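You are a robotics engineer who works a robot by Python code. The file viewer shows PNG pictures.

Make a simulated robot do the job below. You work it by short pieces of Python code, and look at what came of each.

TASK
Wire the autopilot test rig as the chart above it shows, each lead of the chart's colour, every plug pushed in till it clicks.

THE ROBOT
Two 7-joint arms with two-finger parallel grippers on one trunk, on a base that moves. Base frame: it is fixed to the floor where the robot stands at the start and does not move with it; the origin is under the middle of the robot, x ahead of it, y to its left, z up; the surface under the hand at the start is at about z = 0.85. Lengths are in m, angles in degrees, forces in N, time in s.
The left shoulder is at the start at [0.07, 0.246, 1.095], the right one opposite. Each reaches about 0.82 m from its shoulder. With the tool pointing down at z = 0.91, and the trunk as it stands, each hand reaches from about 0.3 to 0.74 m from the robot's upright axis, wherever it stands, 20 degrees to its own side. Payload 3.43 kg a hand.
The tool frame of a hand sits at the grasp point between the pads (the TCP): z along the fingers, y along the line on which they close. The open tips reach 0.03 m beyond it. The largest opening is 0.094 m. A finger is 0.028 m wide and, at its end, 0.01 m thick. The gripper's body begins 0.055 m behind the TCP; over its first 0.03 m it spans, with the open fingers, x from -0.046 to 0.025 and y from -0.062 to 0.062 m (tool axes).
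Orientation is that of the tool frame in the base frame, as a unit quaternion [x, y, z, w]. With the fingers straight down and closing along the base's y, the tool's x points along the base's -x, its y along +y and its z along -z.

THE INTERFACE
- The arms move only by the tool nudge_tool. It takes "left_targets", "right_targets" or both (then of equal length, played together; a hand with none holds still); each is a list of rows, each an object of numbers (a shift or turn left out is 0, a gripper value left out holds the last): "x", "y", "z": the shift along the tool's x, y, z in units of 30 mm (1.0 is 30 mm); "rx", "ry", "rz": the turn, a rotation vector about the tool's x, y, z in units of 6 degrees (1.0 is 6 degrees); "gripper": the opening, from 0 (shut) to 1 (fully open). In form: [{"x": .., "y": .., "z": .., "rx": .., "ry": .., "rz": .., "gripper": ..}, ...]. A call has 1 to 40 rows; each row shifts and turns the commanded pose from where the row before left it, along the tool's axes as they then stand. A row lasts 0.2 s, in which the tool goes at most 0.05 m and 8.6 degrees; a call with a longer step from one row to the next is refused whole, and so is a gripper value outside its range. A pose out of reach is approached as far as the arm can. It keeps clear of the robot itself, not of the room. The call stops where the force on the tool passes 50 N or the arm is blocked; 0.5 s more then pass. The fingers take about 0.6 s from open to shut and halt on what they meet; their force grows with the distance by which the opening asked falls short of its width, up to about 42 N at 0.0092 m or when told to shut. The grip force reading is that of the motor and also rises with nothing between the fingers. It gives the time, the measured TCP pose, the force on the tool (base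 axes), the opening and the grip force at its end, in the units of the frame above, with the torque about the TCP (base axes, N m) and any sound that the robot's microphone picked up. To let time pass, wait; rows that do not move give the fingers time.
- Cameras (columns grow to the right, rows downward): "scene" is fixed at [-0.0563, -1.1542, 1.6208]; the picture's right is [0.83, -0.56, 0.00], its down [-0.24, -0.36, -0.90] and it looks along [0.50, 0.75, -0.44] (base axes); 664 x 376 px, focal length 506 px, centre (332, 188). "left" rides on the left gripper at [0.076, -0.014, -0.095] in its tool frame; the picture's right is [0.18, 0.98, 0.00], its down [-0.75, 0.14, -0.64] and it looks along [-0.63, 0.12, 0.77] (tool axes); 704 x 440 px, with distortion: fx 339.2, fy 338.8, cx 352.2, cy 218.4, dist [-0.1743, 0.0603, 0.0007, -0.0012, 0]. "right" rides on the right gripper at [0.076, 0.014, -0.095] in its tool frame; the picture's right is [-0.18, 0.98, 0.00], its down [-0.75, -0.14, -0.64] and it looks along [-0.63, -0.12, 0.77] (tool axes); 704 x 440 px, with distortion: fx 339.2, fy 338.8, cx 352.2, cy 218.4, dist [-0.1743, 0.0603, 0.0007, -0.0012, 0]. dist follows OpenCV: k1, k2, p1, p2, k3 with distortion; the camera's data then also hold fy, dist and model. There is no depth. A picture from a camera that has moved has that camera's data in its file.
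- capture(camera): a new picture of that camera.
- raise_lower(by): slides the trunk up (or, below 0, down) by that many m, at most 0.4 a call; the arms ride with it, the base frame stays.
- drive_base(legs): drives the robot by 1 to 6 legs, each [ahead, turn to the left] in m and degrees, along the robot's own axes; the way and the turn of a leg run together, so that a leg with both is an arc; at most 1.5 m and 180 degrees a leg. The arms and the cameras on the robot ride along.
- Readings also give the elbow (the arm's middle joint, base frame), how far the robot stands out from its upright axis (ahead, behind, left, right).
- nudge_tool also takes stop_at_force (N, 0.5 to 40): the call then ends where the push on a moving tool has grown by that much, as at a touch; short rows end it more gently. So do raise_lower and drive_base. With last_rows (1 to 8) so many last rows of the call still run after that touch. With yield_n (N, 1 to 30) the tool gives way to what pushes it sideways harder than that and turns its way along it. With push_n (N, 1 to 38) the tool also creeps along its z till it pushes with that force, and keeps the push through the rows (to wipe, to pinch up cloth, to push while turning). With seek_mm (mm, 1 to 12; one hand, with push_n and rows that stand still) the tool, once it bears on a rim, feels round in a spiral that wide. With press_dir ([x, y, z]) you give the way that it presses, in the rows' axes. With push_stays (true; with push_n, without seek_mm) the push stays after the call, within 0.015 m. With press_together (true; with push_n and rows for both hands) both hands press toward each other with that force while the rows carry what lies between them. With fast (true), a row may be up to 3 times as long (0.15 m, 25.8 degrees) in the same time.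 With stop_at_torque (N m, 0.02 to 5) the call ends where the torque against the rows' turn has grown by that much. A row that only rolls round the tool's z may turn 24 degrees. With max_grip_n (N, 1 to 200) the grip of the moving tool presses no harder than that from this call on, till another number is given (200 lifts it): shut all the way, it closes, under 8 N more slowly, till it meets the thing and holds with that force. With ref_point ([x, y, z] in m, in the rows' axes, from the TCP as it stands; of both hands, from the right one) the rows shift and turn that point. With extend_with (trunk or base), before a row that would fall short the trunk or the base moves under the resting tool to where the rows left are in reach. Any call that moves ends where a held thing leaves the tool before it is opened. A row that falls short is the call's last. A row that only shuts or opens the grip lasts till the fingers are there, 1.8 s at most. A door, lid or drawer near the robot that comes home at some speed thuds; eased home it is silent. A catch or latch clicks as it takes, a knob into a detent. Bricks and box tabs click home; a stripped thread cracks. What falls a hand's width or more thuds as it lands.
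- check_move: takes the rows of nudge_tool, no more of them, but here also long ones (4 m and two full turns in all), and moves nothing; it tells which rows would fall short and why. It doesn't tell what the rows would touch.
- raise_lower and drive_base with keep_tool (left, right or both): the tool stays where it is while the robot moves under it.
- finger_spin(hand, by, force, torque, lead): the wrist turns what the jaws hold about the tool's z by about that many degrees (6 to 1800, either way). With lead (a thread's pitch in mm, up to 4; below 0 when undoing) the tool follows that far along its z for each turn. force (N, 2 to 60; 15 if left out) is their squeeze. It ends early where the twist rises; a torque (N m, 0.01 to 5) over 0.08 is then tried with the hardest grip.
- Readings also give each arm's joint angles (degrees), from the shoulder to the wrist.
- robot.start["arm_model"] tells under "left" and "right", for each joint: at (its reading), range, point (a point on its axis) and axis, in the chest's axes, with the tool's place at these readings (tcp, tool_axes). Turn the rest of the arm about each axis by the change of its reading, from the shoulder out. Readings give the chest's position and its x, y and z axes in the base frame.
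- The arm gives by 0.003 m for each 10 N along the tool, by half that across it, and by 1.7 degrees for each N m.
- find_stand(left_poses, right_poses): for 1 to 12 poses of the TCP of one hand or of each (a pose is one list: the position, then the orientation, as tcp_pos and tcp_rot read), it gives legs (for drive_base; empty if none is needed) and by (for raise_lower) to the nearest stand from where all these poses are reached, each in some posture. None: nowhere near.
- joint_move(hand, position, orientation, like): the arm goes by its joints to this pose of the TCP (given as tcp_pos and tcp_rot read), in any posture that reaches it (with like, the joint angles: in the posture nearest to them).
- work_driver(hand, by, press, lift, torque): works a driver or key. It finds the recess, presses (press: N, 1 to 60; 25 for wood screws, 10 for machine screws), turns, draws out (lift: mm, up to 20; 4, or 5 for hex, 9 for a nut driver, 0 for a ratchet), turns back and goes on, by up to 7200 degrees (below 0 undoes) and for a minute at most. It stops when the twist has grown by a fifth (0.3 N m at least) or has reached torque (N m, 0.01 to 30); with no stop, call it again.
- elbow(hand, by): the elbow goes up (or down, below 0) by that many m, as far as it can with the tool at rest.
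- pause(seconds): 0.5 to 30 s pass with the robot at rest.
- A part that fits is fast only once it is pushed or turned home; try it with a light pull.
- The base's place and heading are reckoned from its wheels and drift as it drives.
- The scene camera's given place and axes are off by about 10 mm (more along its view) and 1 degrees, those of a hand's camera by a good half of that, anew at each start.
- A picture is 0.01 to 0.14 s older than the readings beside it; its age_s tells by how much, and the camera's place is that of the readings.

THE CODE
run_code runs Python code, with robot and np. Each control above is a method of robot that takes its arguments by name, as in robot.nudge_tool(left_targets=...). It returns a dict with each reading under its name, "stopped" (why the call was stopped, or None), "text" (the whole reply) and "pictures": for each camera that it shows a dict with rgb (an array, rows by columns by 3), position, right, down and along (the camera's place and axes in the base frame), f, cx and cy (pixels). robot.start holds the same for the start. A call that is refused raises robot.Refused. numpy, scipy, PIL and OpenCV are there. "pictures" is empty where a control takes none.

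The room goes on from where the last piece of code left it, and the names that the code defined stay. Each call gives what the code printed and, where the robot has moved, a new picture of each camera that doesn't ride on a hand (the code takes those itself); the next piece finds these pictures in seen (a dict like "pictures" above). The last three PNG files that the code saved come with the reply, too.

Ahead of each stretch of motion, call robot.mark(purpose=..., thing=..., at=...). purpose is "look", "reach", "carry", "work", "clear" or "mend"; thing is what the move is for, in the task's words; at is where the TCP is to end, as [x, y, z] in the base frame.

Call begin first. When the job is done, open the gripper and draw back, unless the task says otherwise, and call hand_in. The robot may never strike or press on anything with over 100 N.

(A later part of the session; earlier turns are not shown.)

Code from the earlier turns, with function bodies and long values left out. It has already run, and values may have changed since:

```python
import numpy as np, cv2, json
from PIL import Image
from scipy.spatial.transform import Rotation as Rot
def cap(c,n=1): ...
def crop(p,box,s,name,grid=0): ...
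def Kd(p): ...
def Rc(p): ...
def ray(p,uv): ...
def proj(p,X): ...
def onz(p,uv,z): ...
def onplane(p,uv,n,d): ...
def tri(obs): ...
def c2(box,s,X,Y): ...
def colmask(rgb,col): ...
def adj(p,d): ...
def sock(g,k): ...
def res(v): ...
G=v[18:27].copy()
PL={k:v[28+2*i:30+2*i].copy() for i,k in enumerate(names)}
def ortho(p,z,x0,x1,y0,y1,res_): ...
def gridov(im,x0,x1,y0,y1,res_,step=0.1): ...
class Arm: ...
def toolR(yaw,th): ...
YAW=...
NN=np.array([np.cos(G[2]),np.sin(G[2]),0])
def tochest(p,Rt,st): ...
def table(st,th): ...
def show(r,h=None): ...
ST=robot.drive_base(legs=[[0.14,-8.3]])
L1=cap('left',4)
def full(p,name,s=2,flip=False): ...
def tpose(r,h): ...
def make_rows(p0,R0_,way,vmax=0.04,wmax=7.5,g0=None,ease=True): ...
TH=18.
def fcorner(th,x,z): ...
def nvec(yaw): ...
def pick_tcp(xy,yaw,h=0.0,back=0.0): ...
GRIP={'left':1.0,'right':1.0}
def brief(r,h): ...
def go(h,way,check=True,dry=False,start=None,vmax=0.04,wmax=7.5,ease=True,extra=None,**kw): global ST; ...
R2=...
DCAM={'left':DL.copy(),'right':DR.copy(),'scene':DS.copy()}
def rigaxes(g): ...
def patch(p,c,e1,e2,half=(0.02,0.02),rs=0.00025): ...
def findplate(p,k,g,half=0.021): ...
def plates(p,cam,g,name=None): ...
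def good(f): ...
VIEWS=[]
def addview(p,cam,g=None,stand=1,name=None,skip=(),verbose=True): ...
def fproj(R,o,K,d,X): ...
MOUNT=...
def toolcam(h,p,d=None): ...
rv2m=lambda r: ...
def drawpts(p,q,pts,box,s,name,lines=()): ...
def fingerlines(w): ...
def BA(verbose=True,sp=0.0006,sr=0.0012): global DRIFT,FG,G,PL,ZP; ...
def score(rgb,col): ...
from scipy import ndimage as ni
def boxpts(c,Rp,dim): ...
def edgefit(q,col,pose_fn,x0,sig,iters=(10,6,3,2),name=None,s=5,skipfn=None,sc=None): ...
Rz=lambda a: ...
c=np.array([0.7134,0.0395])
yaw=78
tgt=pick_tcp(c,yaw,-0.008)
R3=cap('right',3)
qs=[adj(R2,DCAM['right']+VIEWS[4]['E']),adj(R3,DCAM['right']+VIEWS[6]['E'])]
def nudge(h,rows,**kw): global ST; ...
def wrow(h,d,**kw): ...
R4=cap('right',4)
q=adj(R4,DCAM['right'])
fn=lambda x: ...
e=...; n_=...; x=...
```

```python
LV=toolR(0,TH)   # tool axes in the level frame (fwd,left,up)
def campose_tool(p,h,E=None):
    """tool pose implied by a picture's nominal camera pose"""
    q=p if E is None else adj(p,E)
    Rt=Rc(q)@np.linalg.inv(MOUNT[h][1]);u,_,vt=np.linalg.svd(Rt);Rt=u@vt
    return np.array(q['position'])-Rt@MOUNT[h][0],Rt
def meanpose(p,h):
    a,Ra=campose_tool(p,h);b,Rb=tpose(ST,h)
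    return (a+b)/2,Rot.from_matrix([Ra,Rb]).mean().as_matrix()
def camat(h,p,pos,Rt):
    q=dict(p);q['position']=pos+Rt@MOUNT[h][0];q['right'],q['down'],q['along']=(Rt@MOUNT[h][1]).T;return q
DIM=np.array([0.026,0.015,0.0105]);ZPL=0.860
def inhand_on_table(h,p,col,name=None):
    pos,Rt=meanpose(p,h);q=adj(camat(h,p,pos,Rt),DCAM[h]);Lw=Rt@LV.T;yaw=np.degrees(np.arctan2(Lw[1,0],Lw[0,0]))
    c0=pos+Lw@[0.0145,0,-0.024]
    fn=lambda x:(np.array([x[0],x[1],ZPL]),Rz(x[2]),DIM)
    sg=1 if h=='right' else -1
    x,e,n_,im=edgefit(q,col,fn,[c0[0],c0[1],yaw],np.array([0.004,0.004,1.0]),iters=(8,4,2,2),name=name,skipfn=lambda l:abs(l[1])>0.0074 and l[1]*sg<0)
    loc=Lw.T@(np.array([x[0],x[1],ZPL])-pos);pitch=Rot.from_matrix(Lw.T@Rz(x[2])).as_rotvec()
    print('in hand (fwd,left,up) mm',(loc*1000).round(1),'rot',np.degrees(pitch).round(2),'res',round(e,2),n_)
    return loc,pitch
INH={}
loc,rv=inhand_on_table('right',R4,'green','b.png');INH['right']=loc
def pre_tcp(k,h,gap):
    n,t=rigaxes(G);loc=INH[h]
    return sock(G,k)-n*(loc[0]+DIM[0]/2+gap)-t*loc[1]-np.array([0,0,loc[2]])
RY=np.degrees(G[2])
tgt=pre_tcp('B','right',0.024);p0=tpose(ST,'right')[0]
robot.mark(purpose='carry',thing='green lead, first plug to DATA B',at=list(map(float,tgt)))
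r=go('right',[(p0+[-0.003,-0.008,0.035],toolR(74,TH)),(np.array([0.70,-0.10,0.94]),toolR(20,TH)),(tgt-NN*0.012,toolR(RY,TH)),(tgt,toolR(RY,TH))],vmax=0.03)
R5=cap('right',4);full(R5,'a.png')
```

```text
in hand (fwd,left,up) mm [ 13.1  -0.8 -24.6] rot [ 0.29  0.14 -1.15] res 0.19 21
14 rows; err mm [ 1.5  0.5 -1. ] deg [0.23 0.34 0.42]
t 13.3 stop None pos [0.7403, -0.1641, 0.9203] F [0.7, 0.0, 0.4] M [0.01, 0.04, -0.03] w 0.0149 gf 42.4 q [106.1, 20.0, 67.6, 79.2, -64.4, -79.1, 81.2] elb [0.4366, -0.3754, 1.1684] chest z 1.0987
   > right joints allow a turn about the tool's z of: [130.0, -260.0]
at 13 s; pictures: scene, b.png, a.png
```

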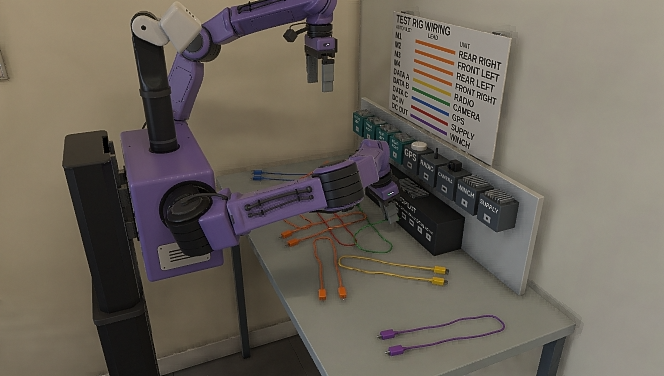

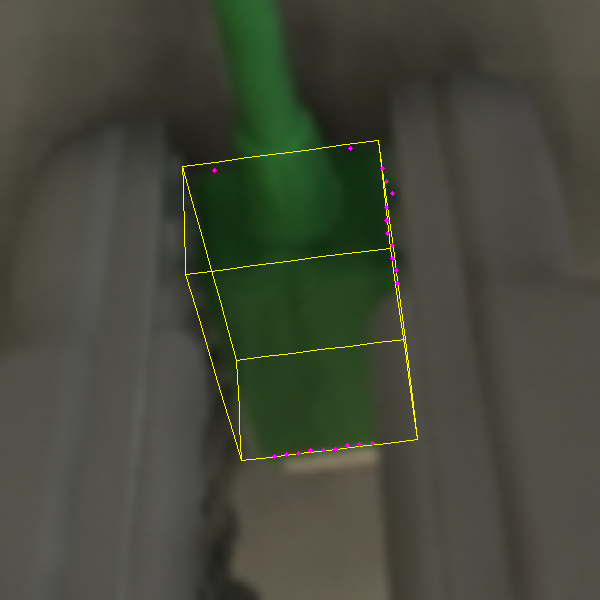

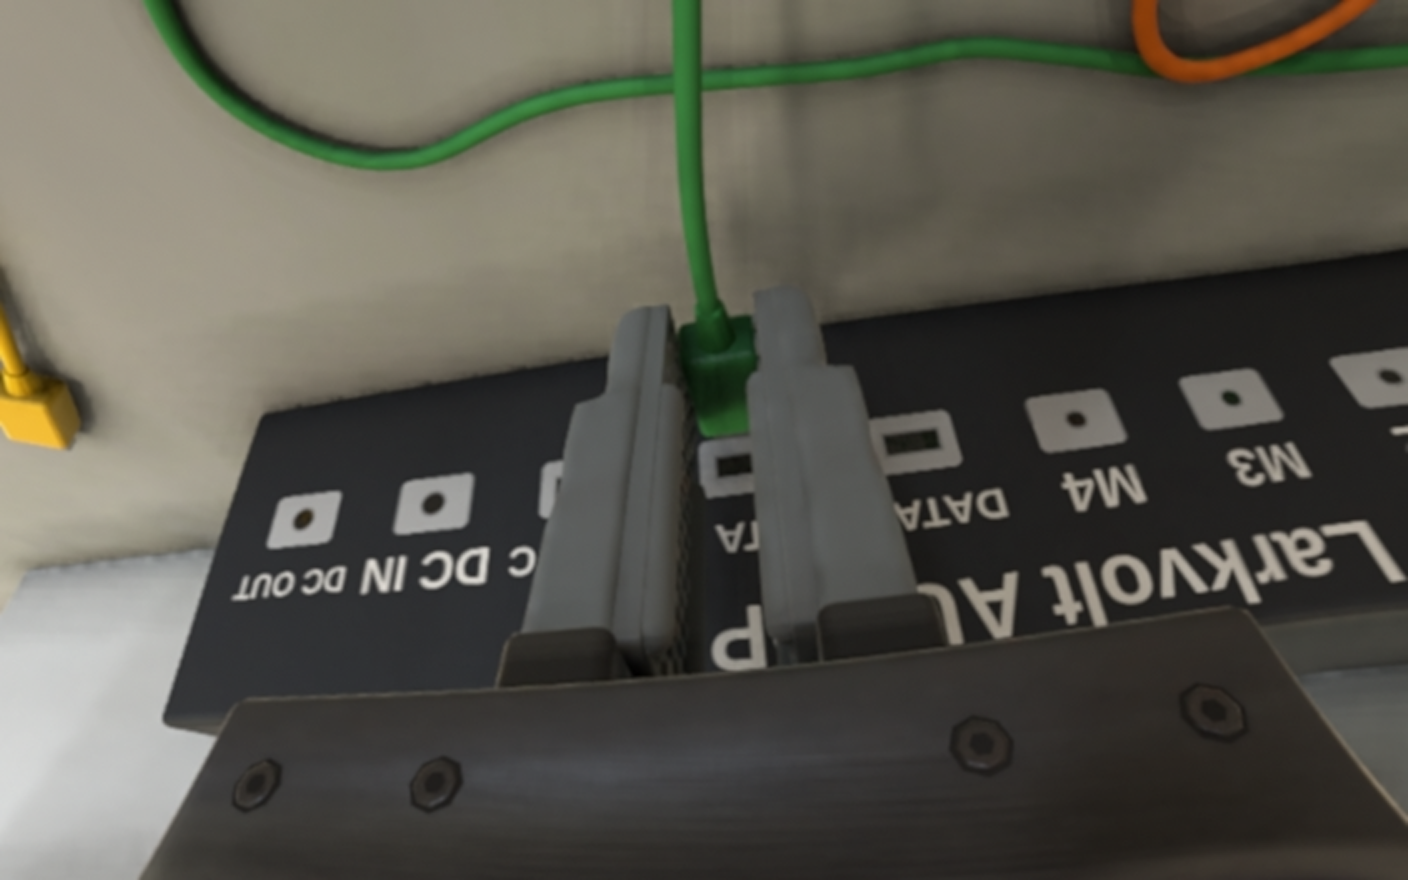

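```python
w=addview(R5,'right',name='b.png');BA()
n,t=rigaxes(G)
ims=[]
for i in (1,3,2,len(VIEWS)-1):
    vw=VIEWS[i];q=adj(vw['p'],DCAM[vw['cam']]+vw['E'])
    ims.append(patch(q,sock(G,'A')+[0,0,0.012],-t,np.array([0,0,-1.]),(0.2,0.028),0.00027)[0])
Image.fromarray(np.vstack(ims)).save('a.png')
def align(h,k,vw,verbose=True):
    pos,Rt=campose_tool(vw['p'],h,vw['E']);n,t=rigaxes(G);Lw=Rt@LV.T
    front=pos+Lw@(INH[h]+[DIM[0]/2,0,0]);tip=front+Lw[:,0]*0.010;s=sock(G,k)
    rv=np.degrees(Rot.from_matrix(Rz(np.degrees(G[2])).T@Lw).as_rotvec())
    d=np.array([(s-front)@n,(s-tip)@t,(s-tip)[2]])
    if verbose:print(k,'gap/left/up needed mm',(d*1000).round(2),'plug roll,pitch(down+),yaw',rv.round(2))
    return d,rv
align('right','B',w)
q=adj(R5,DCAM['right']+w['E']);pos,Rt=campose_tool(R5,'right',w['E']);Lw=Rt@LV.T
Pn=boxpts(pos+Lw@INH['right'],Lw,DIM)
drawpts(R5,q,[sock(G,'B')],(310,135,420,275),8,'c.png',[(Pn[i],Pn[j]) for i in range(8) for j in range(i) if bin(i^j).count('1')==1])
```

```text
right {'M3': (0.8, 0.3), 'M4': (0.9, 0.4), 'IN': (1.0, 0.8), 'OUT': (1.2, 0.9)}
0 left 6 rms px 0.03 pose [ 0.3  0.1 -0. ] [-0.02 -0.    0.03]
1 right 10 rms px 0.08 pose [-0.2 -0.1  0.1] [ 0.    0.02 -0.03]
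2 left 12 rms px 0.05 pose [-0.   0.7  0.1] [0.01 0.02 0.  ]
3 right 9 rms px 0.06 pose [0.6 0.1 0.2] [-0.05 -0.01 -0.02]
4 right 3 rms px 0.07 pose [-0.1 -0.3 -0. ] [ 0.03  0.01 -0.01]
5 scene 18 rms px 0.14 pose [-0.  0. -0.] [-0. -0. -0.]
6 right 2 rms px 0.04 pose [-0.3 -0.   0.1] [ 0.    0.01 -0.01]
7 right 4 rms px 0.06 pose [-0.2 -0.4 -0.3] [ 0.02 -0.01  0.07]
left finger res [[-0.3, 0.3], [-0.0, 0.9], [-0.4, -1.1], [0.5, -0.6]]
right finger res [[-0.0, -0.4], [0.1, 2.9], [0.4, 0.7], [0.9, -0.8], [-1.0, -0.3], [-0.7, -0.5], [-0.0, 0.2]]
left [-3.2  1.3  0.1] [-0.11  0.13  0.54] +- [0.3 0.8 0.9]
right [-4.3 -3.2  6.7] [ 0.    0.26 -0.52] +- [0.3 0.8 0.9]
scene [-7.5  5.5 17.9] [-0.12 -1.73 -0.61] +- [3.8 2.6 2.6]
G [ 0.7945 -0.1307 -0.1439  0.8966  0.042   0.0348  0.      1.0327  0.0839] -8.24 +- [0.6 0.6 2.2 1.1 0.1 0.3 0.1 1.1 0.1] drift [-0.0002  0.0011 -0.0011] zp 0.8604 fg [ 1.0609 13.1875 28.3688]
B gap/left/up needed mm [22.18  0.24  0.95] plug roll,pitch(down+),yaw [0.27 0.35 0.37]
at 13 s; pictures: b.png, a.png, c.png
```

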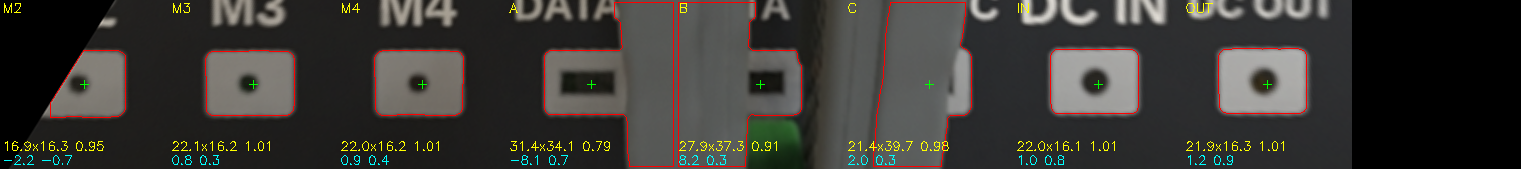

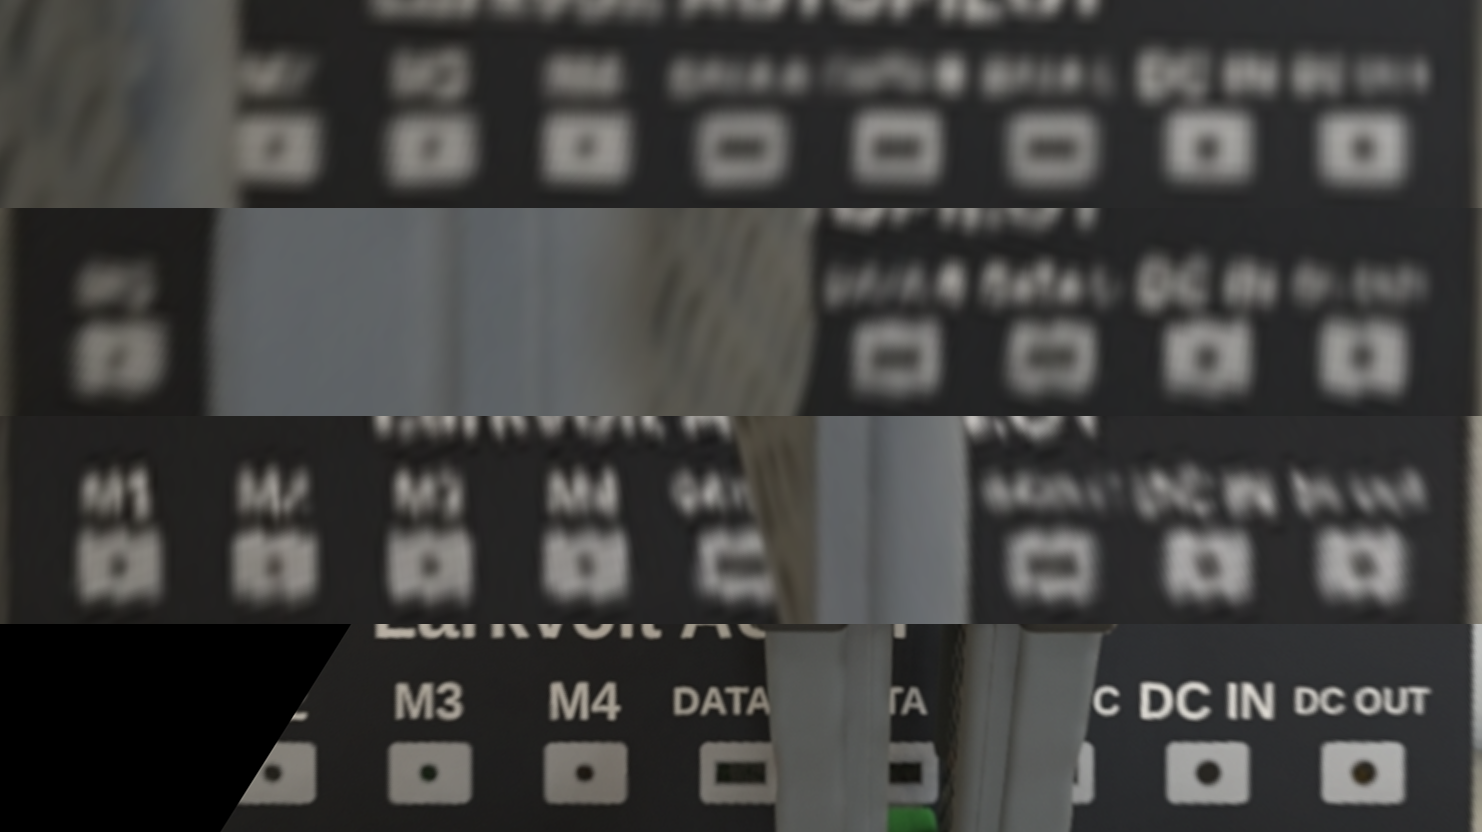

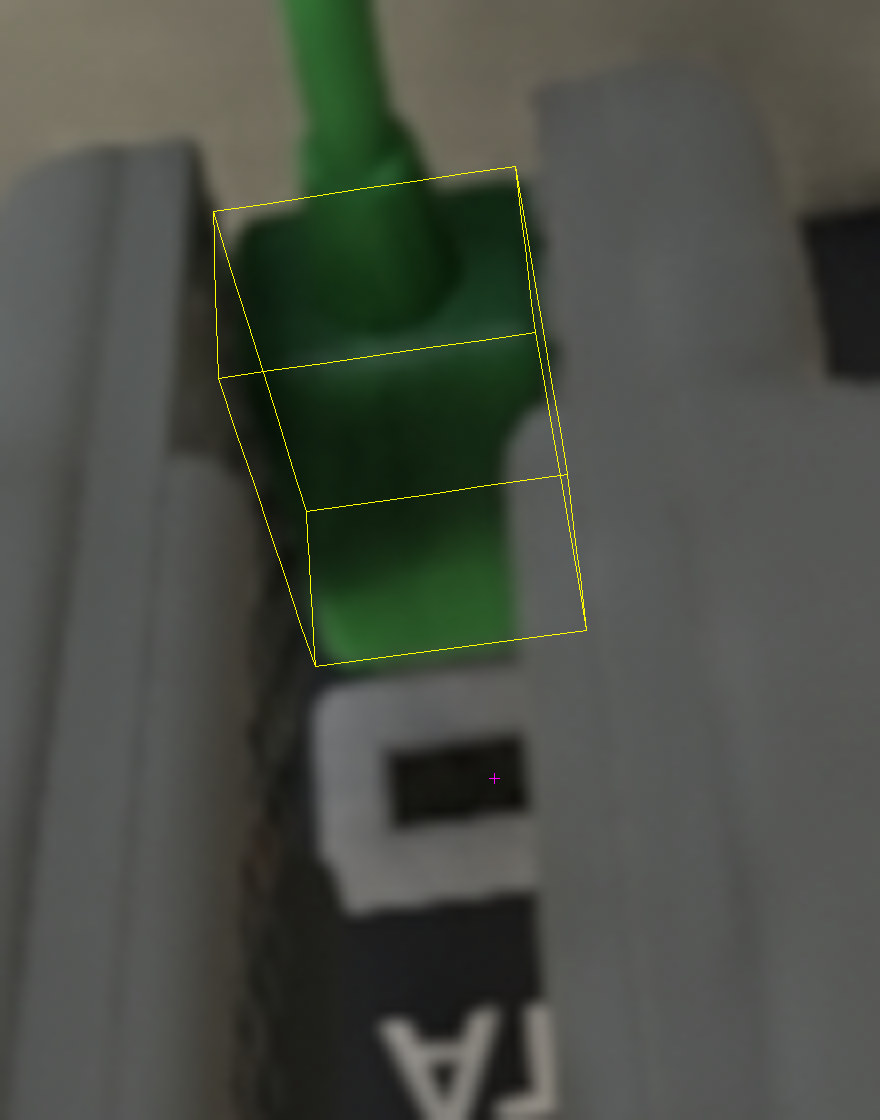

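```python
INH['right'][1]=0.0
d,rv=align('right','B',w)
def insert_rows(h,d,rv,over=0.003,step=0.004):
    n,t=rigaxes(G);Rt=tpose(ST,h)[1];tot=d[0]+over;N=int(np.ceil(tot/step));rows=[]
    for i in range(N):
        dw=n*tot/N+((t*d[1]+np.array([0,0,d[2]])) if i==0 else 0)
        l=Rt.T@dw/0.03;rows.append(dict(x=float(l[0]),y=float(l[1]),z=float(l[2])))
    return rows
robot.mark(purpose='work',thing='green lead, plug into DATA B',at=list(map(float,pre_tcp('B','right',0))))
p0=tpose(ST,'right')[0]
r=nudge('right',insert_rows('right',d,rv),stop_at_force=6)
print('moved',(tpose(ST,'right')[0]-p0)@np.array([*rigaxes(G),[0,0,1]]).T*1000)
R6=cap('right',4);w=addview(R6,'right');BA(False);align('right','B',w);crop(R6,(270,110,470,290),6,'a.png')
```

```text
B gap/left/up needed mm [22.18 -0.56  0.95] plug roll,pitch(down+),yaw [0.27 0.35 0.37]
t 14.8 stop stopped in row 5 (right hand): the force on the tool changed by as much as was asked; the commanded pose now lies on the row's line, as far along as the tool got pos [0.7504, -0.1657, 0.9214] F [0.8, -0.6, 1.6] M [-0.04, -0.03, -0.05] w 0.0149 gf 41.7 q [105.8, 18.4, 67.5, 75.8, -63.5, -79.1, 79.6] elb [0.4377, -0.3663, 1.1664] chest z 1.0987
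   > right joints allow a turn about the tool's z of: [130.0, -250.0]
   > stopped in row 5 (right hand): the force on the tool changed by as much as was asked; the commanded pose now lies on the row's line, as far along as the tool got
moved [10.2251 -0.1352  1.1   ]
right {'M3': (0.5, -0.2), 'M4': (0.5, -0.2), 'IN': (0.3, -0.2), 'OUT': (0.2, -0.3)}
B gap/left/up needed mm [11.23 -0.57 -1.43] plug roll,pitch(down+),yaw [ 0.28  0.18 -0.15]
at 15 s; pictures: scene, a.png
```

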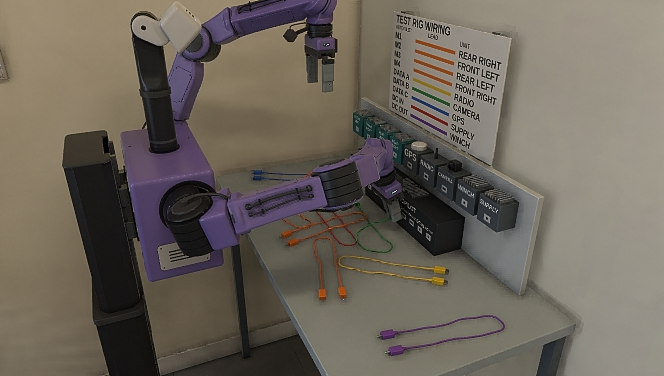

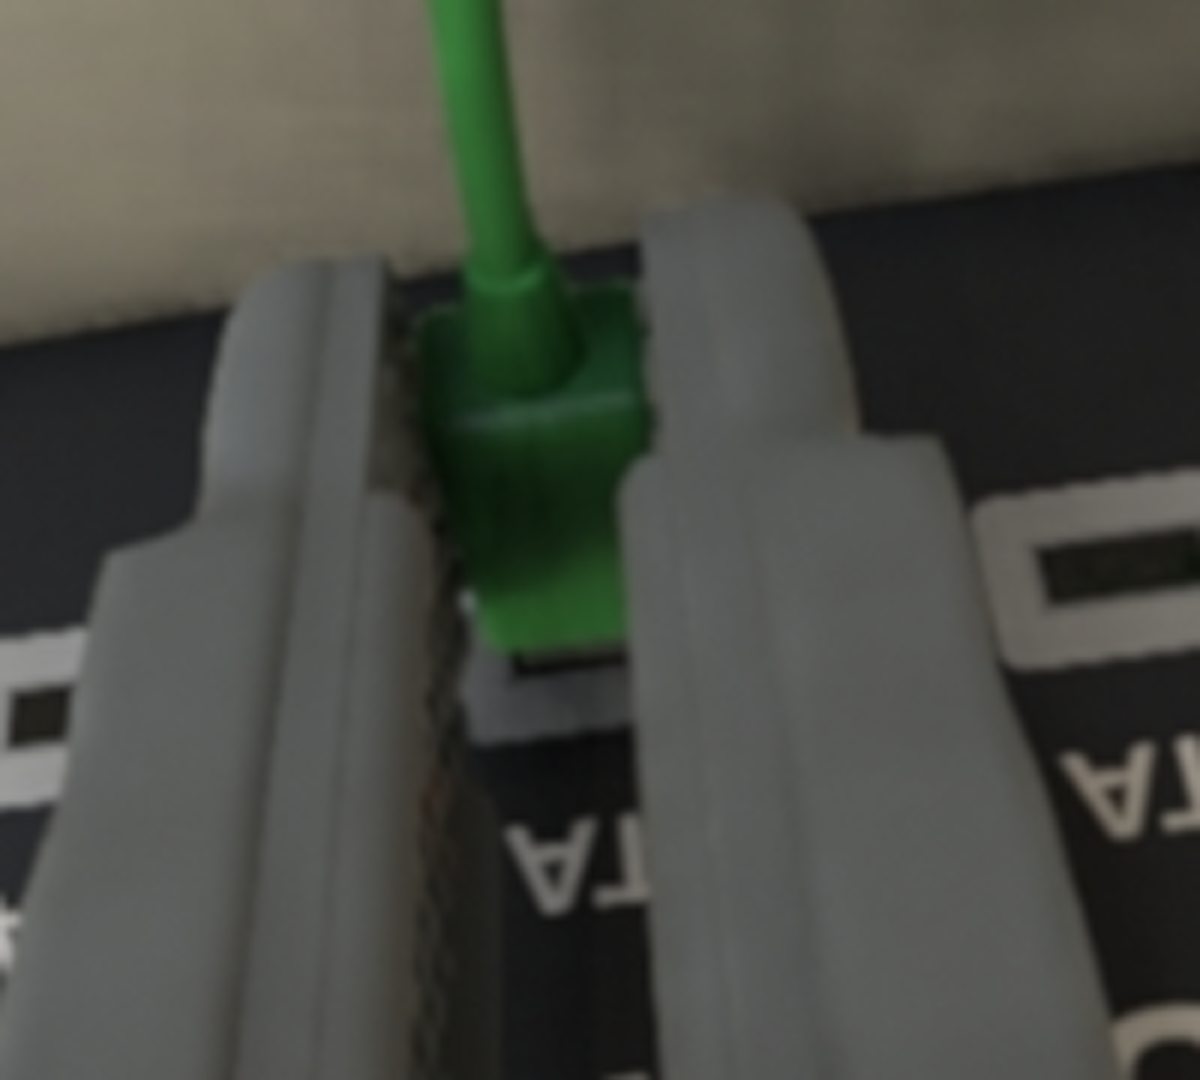

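```python
qa=adj(R2,DCAM['right']+VIEWS[4]['E']);qb=adj(R3,DCAM['right']+VIEWS[6]['E'])
for q,uvs in((qa,[c2((230,70),5,617,402),c2((230,70),5,722,388)]),(qb,[(717/2-.25,442/2-.25),(767/2-.25,437/2-.25)])):
    fn=lambda x:(np.array([x[0],x[1],ZPL]),Rz(x[2]),DIM)
    x,e,n_,im=edgefit(q,'green',fn,[0.7138,0.0396,78],np.array([0.01,0.01,10]))
    for hh in(0.0015,0.00225,0.003):
        print(hh,[(Rz(x[2]).T@(onz(q,uv,ZPL+hh)-[x[0],x[1],ZPL])*1000).round(1) for uv in uvs])
q=adj(L1,DCAM['left']+VIEWS[2]['E'])
B=(0.60,0.79,0.0,0.14,0.00015);Image.fromarray(gridov(ortho(q,0.862,*B),*B,step=0.01)).save('b.png')
q=adj(R6,DCAM['right']+w['E']);pos,Rt=campose_tool(R6,'right',w['E']);Lw=Rt@LV.T
Pn=boxpts(pos+Lw@INH['right'],Lw,DIM);Pm=boxpts(pos+Lw@(INH['right']+[0.013+0.005,0,0]),Lw,np.array([0.01,0.012,0.0045]))
n,t=rigaxes(G);s=sock(G,'B');hq=[s+t*a*0.0067+[0,0,b*0.0029] for a,b in((1,1),(1,-1),(-1,-1),(-1,1))]
ed=lambda Pn:[(Pn[i],Pn[j]) for i in range(8) for j in range(i) if bin(i^j).count('1')==1]
Rb=dict(R6);Rb['rgb']=np.clip(R6['rgbf']*2,0,255).astype(np.uint8)
im1=drawpts(Rb,q,[s],(335,190,390,245),12,None,ed(Pm)+[(hq[i],hq[i-1]) for i in range(4)])
im2=drawpts(Rb,q,[],(335,190,390,245),12,None)
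Image.fromarray(np.hstack([im1,im2])).save('a.png')
Image.fromarray(patch(q,sock(G,'A'),-t,np.array([0,0,-1.]),(0.02,0.02),0.00005)[0]).save('c.png')
```

```text
0.0015 [array([21.7, -6. ,  1.5]), array([21.9,  5.9,  1.5])]
0.00225 [array([20.9, -6. ,  2.2]), array([21.1,  5.9,  2.2])]
0.003 [array([20.1, -5.9,  3. ]), array([20.4,  5.9,  3. ])]
0.0015 [array([21.7, -5.5,  1.5]), array([22.2,  6.2,  1.5])]
0.00225 [array([20.5, -5.3,  2.2]), array([20.9,  6.2,  2.2])]
0.003 [array([19.3, -5.2,  3. ]), array([19.7,  6.2,  3. ])]
at 15 s; pictures: b.png, a.png, c.png
```

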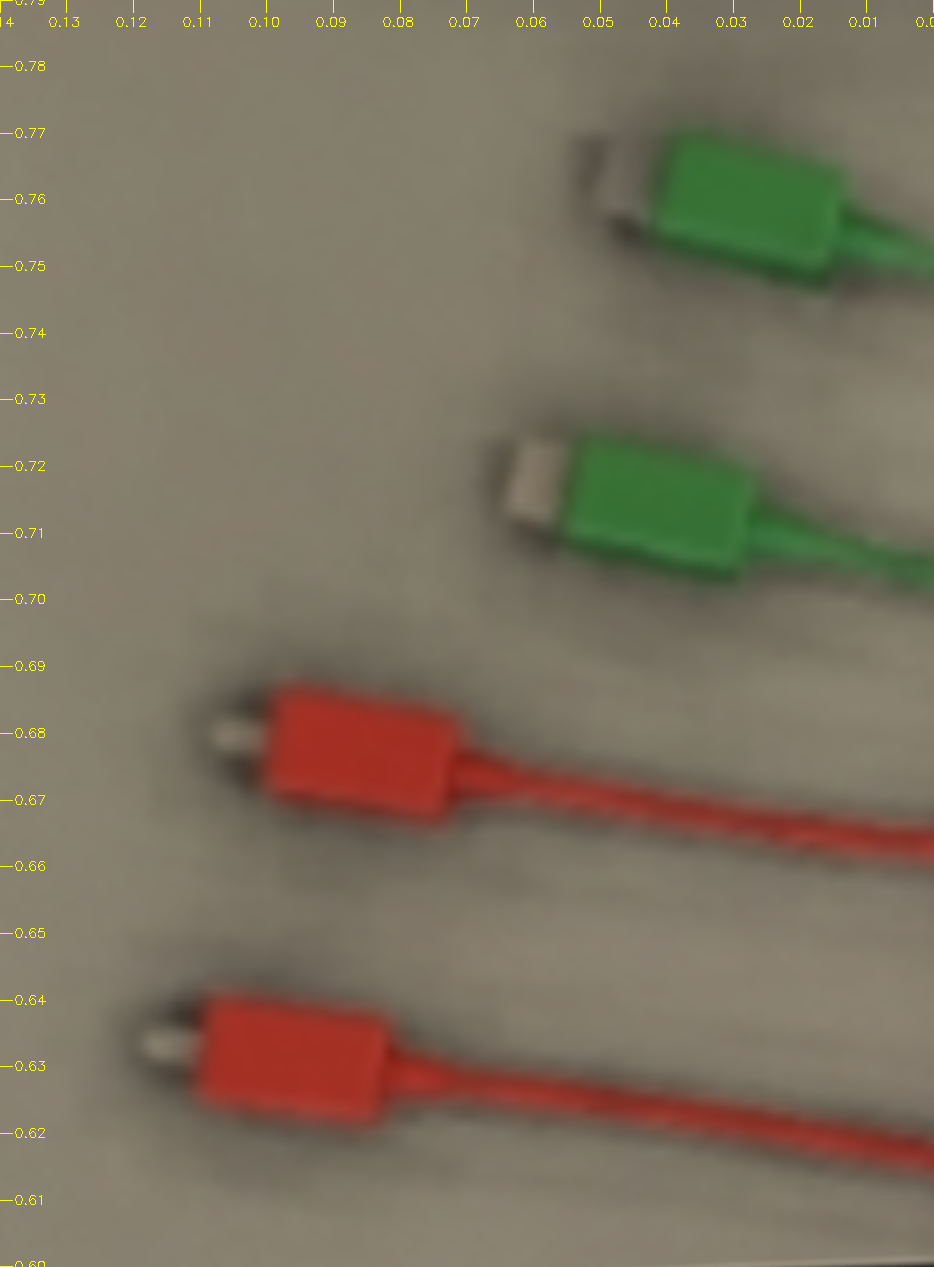

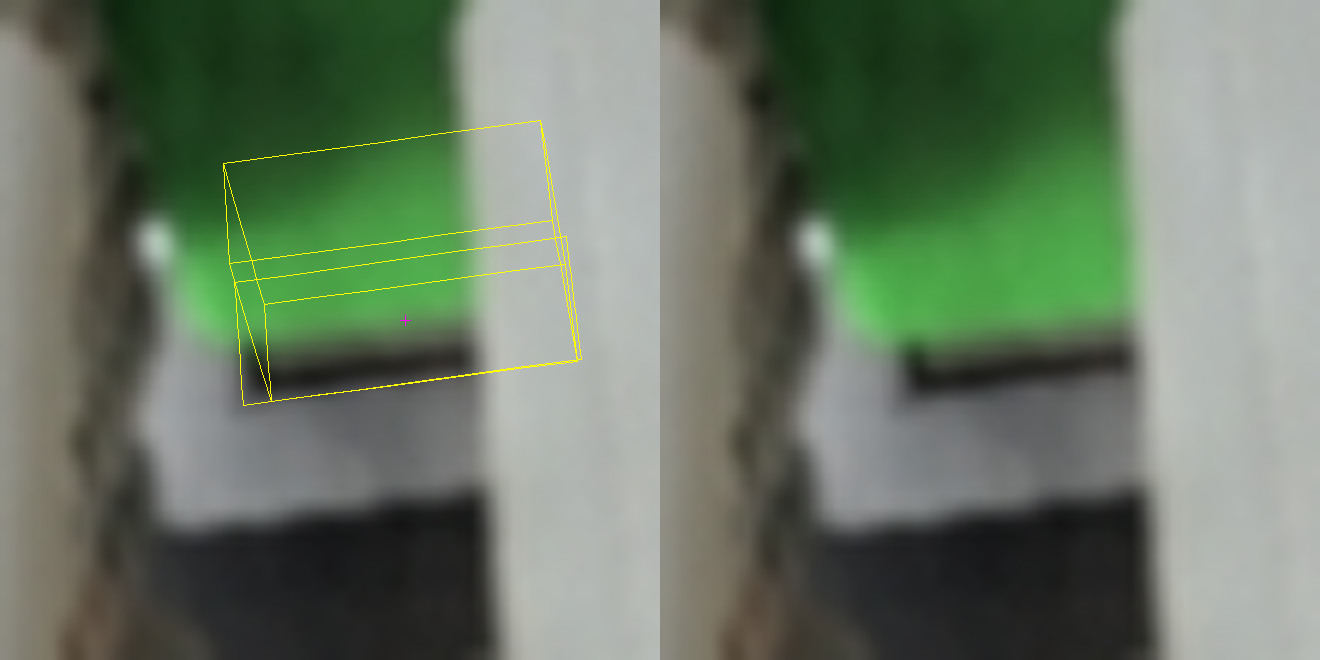

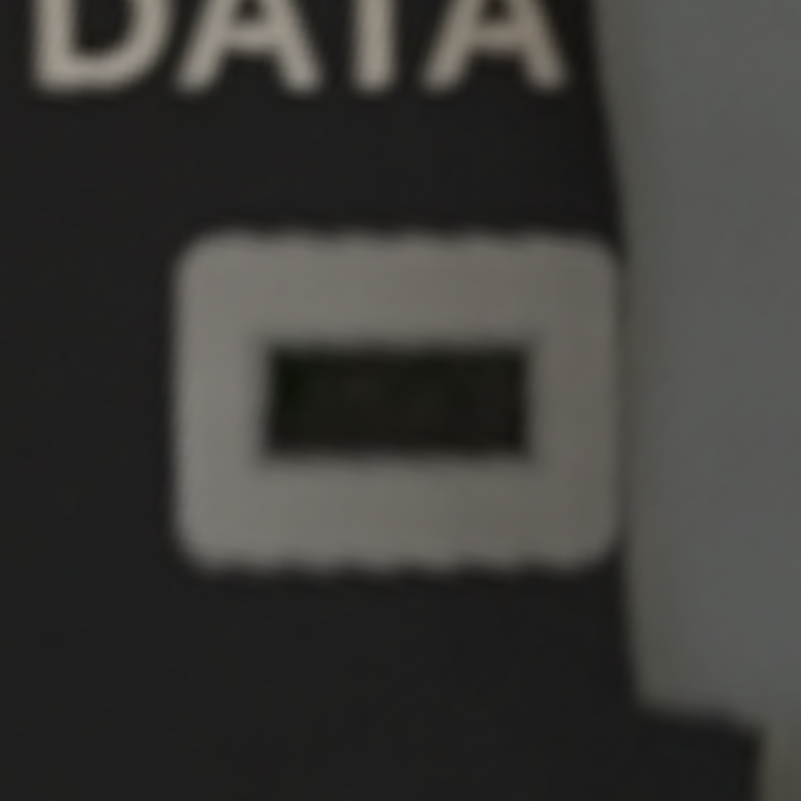

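```python
n,t=rigaxes(G)
for i,ks in((4,['M1','M2']),(6,['M1','M2']),(7,['M3','M4','IN','OUT']),(8,['M3','M4','IN','OUT'])):
    vw=VIEWS[i];q=adj(vw['p'],DCAM['right']+vw['E']);o=[]
    for k in ks:
        im,a,b=patch(q,sock(G,k)-[0,0,0.042],-t,np.array([0,0,-1.]),(0.008,0.012),0.0001)
        pr=ni.gaussian_filter1d(im.astype(float).mean((1,2)),3);j=np.argmax(np.gradient(pr)[10:-10])+10
        o.append(round((0.042+b[j])*1000,1))
    print(i,'socket above box bottom',o,'cam',q['position'])
print(ST['text'])
S1=cap('scene',6);crop(S1,(340,120,460,260),8,'a.png')
L2=cap('left',4);full(L2,'b.png')
```

```text
4 socket above box bottom [np.float64(41.7), np.float64(41.8)] cam [ 0.68   -0.0723  0.9961]
6 socket above box bottom [np.float64(42.0), np.float64(43.6)] cam [ 0.681  -0.0679  0.9439]
7 socket above box bottom [np.float64(42.1), np.float64(42.0), np.float64(42.0), np.float64(41.9)] cam [ 0.6452 -0.142   0.9814]
8 socket above box bottom [np.float64(41.8), np.float64(41.8), np.float64(42.0), np.float64(41.9)] cam [ 0.6562 -0.1424  0.9832]
time: 14.8
left_tcp_pos: [0.6278, 0.0207, 1.2787]
left_tcp_rot: [0.07, 0.998, 0.0, 0.0]
left_wrist_force: [-0.2, -0.6, -0.3]
left_moment: [0.0, -0.01, -0.01]
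left_gripper_width: 0.0939
left_grasp_force: 0.0
left_joint angles: [158.4, 4.1, 36.6, 60.0, 31.3, -131.0, 77.3]
left_elbow: [0.3698, 0.2099, 1.3618]
right_tcp_pos: [0.7504, -0.1657, 0.9214]
right_tcp_rot: [0.072, 0.985, -0.008, 0.155]
right_wrist_force: [0.8, -0.6, 1.6]
right_moment: [-0.04, -0.03, -0.05]
right_gripper_width: 0.0149
right_grasp_force: 41.7
right_joint angles: [105.8, 18.4, 67.5, 75.8, -63.5, -79.1, 79.6]
right_elbow: [0.4377, -0.3663, 1.1664]
right joints allow a turn about the tool's z of: [130.0, -250.0]
trunk travel left (down, up): [-0.68, 0.16]
robot x, y, heading: [0.1363, -0.0089, -8.1]
stands out: [0.653, 0.272, 0.325, 0.389]
chest position: [0.1393, -0.0098, 1.0987]
chest axes: [[0.9901, -0.1405, 0.0], [0.1405, 0.9901, 0.0], [0.0, 0.0, 1.0]]
stopped in row 5 (right hand): the force on the tool changed by as much as was asked; the commanded pose now lies on the row's line, as far along as the tool got
at 15 s; pictures: a.png, b.png
```

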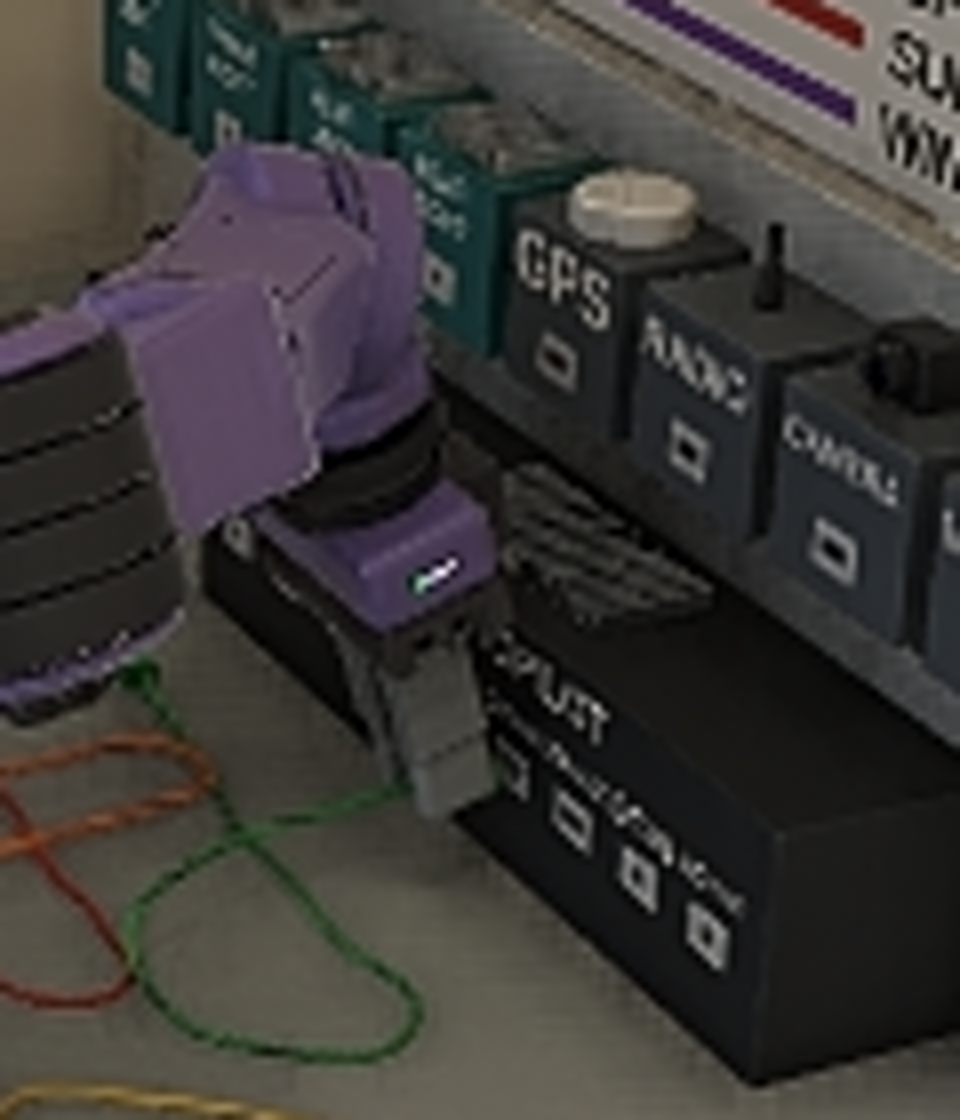

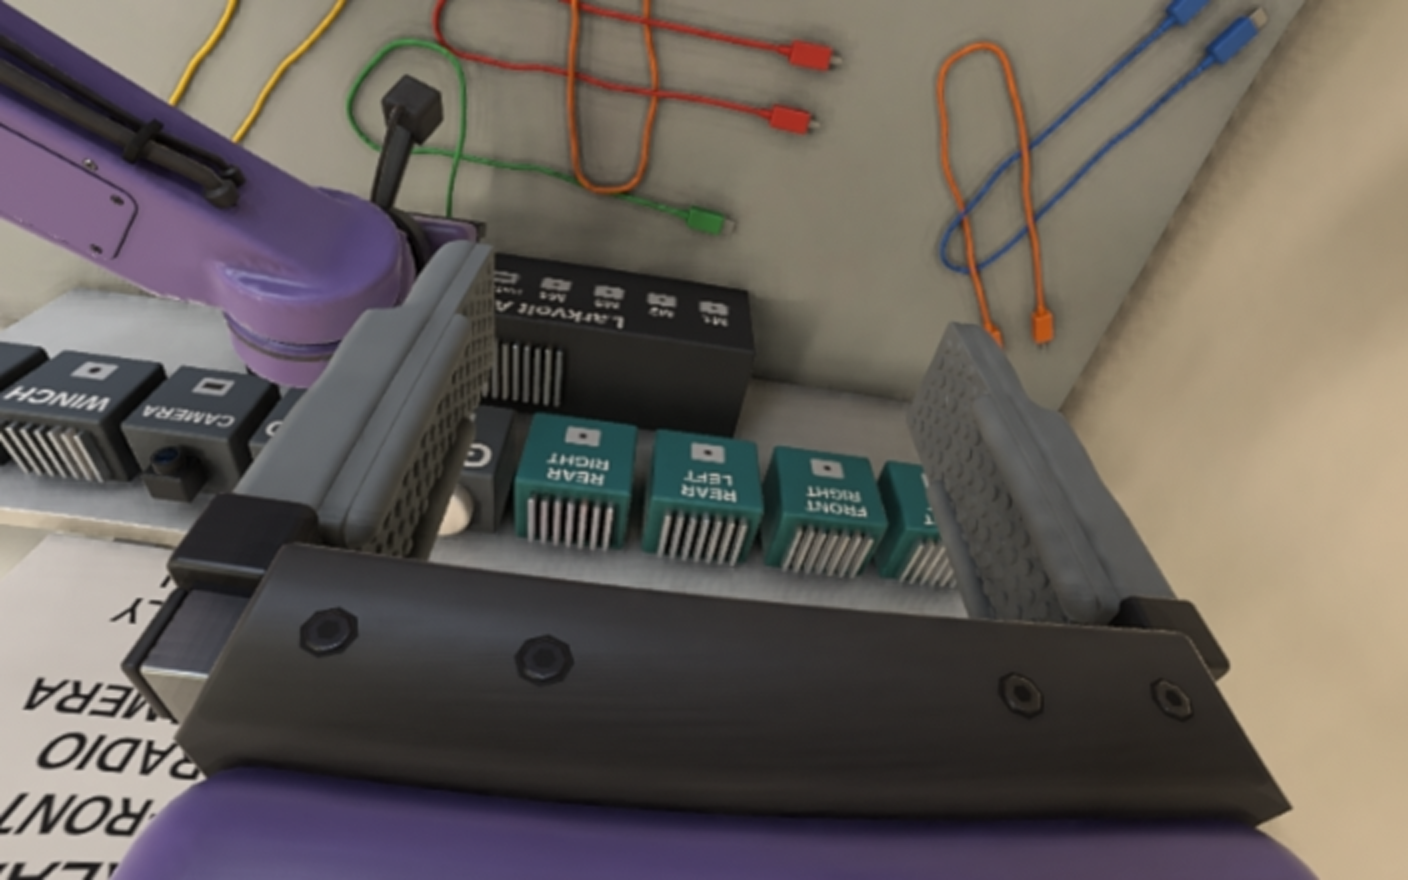

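```python
w6=w
w4=addview(R4,'right');BA(False)
ZPL=G[3]-0.0365;DIM=np.array([0.026,0.015,0.0105])
def inhand_fit(h,p,pos,Rt,col,name=None,z=None):
    q=adj(camat(h,p,pos,Rt),DCAM[h]);Lw=Rt@LV.T;yaw=np.degrees(np.arctan2(Lw[1,0],Lw[0,0]));z=G[3]-0.0365 if z is None else z
    c0=pos+Lw@[0.0135,0,-0.024]
    fn=lambda x:(np.array([x[0],x[1],z]),Rz(x[2]),np.array([x[3],x[4],0.0105]))
    x,e,n_,im=edgefit(q,col,fn,[c0[0],c0[1],yaw,0.0258,0.0143],np.array([0.004,0.004,1.0,0.0005,0.0005]),iters=(8,4,2,2),name=name)
    loc=Lw.T@(np.array([x[0],x[1],z])-pos);pitch=Rot.from_matrix(Lw.T@Rz(x[2])).as_rotvec()
    loc[0]+=x[3]/2-0.013
    print('in hand (fwd,left,up) mm',(loc*1000).round(1),'rot',np.degrees(pitch).round(2),'L,W',(x[3:]*1000).round(1),'res',round(e,2),n_)
    return loc,pitch
loc,_=inhand_fit('right',R4,*campose_tool(R4,'right',w4['E']),'green','a.png')
print(w4['E'],G)
INH['right']=np.array([loc[0],0,loc[2]]);d,rv=align('right','B',w6)
```

```text
right {'M1': (0.7, -0.1), 'M2': (0.5, -0.3)}
in hand (fwd,left,up) mm [ 14.1  -0.3 -25.3] rot [0.34 0.13 0.05] L,W [25.6 13.9] res 0.2 38
[-0.0003  0.0001 -0.      0.0004 -0.0002 -0.0001] [ 0.7944 -0.1305 -0.1436  0.8965  0.042   0.0349  0.      1.0326  0.0839]
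B gap/left/up needed mm [10.12 -0.57 -0.64] plug roll,pitch(down+),yaw [ 0.27  0.18 -0.15]
at 15 s; pictures: a.png
```

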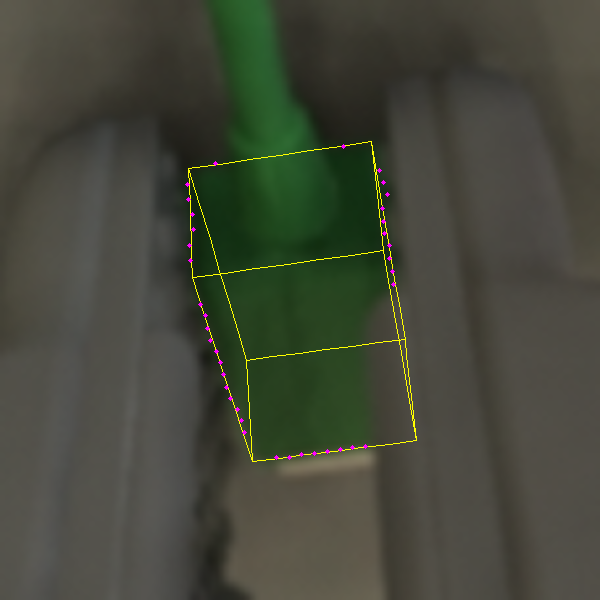

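```python
n,t=rigaxes(G)
robot.mark(purpose='work',thing='green lead, plug into DATA B',at=list(map(float,pre_tcp('B','right',0))))
rows=[wrow('right',t*d[1]+[0,0,d[2]])]+[wrow('right',n*0.0015) for i in range(9)]
p0=tpose(ST,'right')[0]
r=nudge('right',rows,stop_at_force=15)
print('moved',(tpose(ST,'right')[0]-p0)@np.array([*rigaxes(G),[0,0,1]]).T*1000)
R7=cap('right',4);w=addview(R7,'right');BA(False);align('right','B',w);crop(R7,(270,110,470,290),6,'a.png')
```

```text
t 17.1 stop None pos [0.7579, -0.1666, 0.9216] F [-10.9, 1.1, 2.9] M [0.04, 0.21, -0.04] w 0.0149 gf 41.4 q [104.9, 16.9, 67.7, 71.8, -62.0, -79.5, 76.9] elb [0.4435, -0.3598, 1.159] chest z 1.0988
   > right joints allow a turn about the tool's z of: [140.0, -250.0]
   > heard: snap
moved [7.5516 0.1827 0.2   ]
right {'M3': (1.3, -0.3), 'M4': (1.5, -0.3), 'A': (1.7, -0.3), 'IN': (2.0, -0.3), 'OUT': (2.2, -0.3)}
B gap/left/up needed mm [ 2.1  -0.13 -0.63] plug roll,pitch(down+),yaw [0.28 0.7  0.1 ]
at 17 s; pictures: scene, a.png
```

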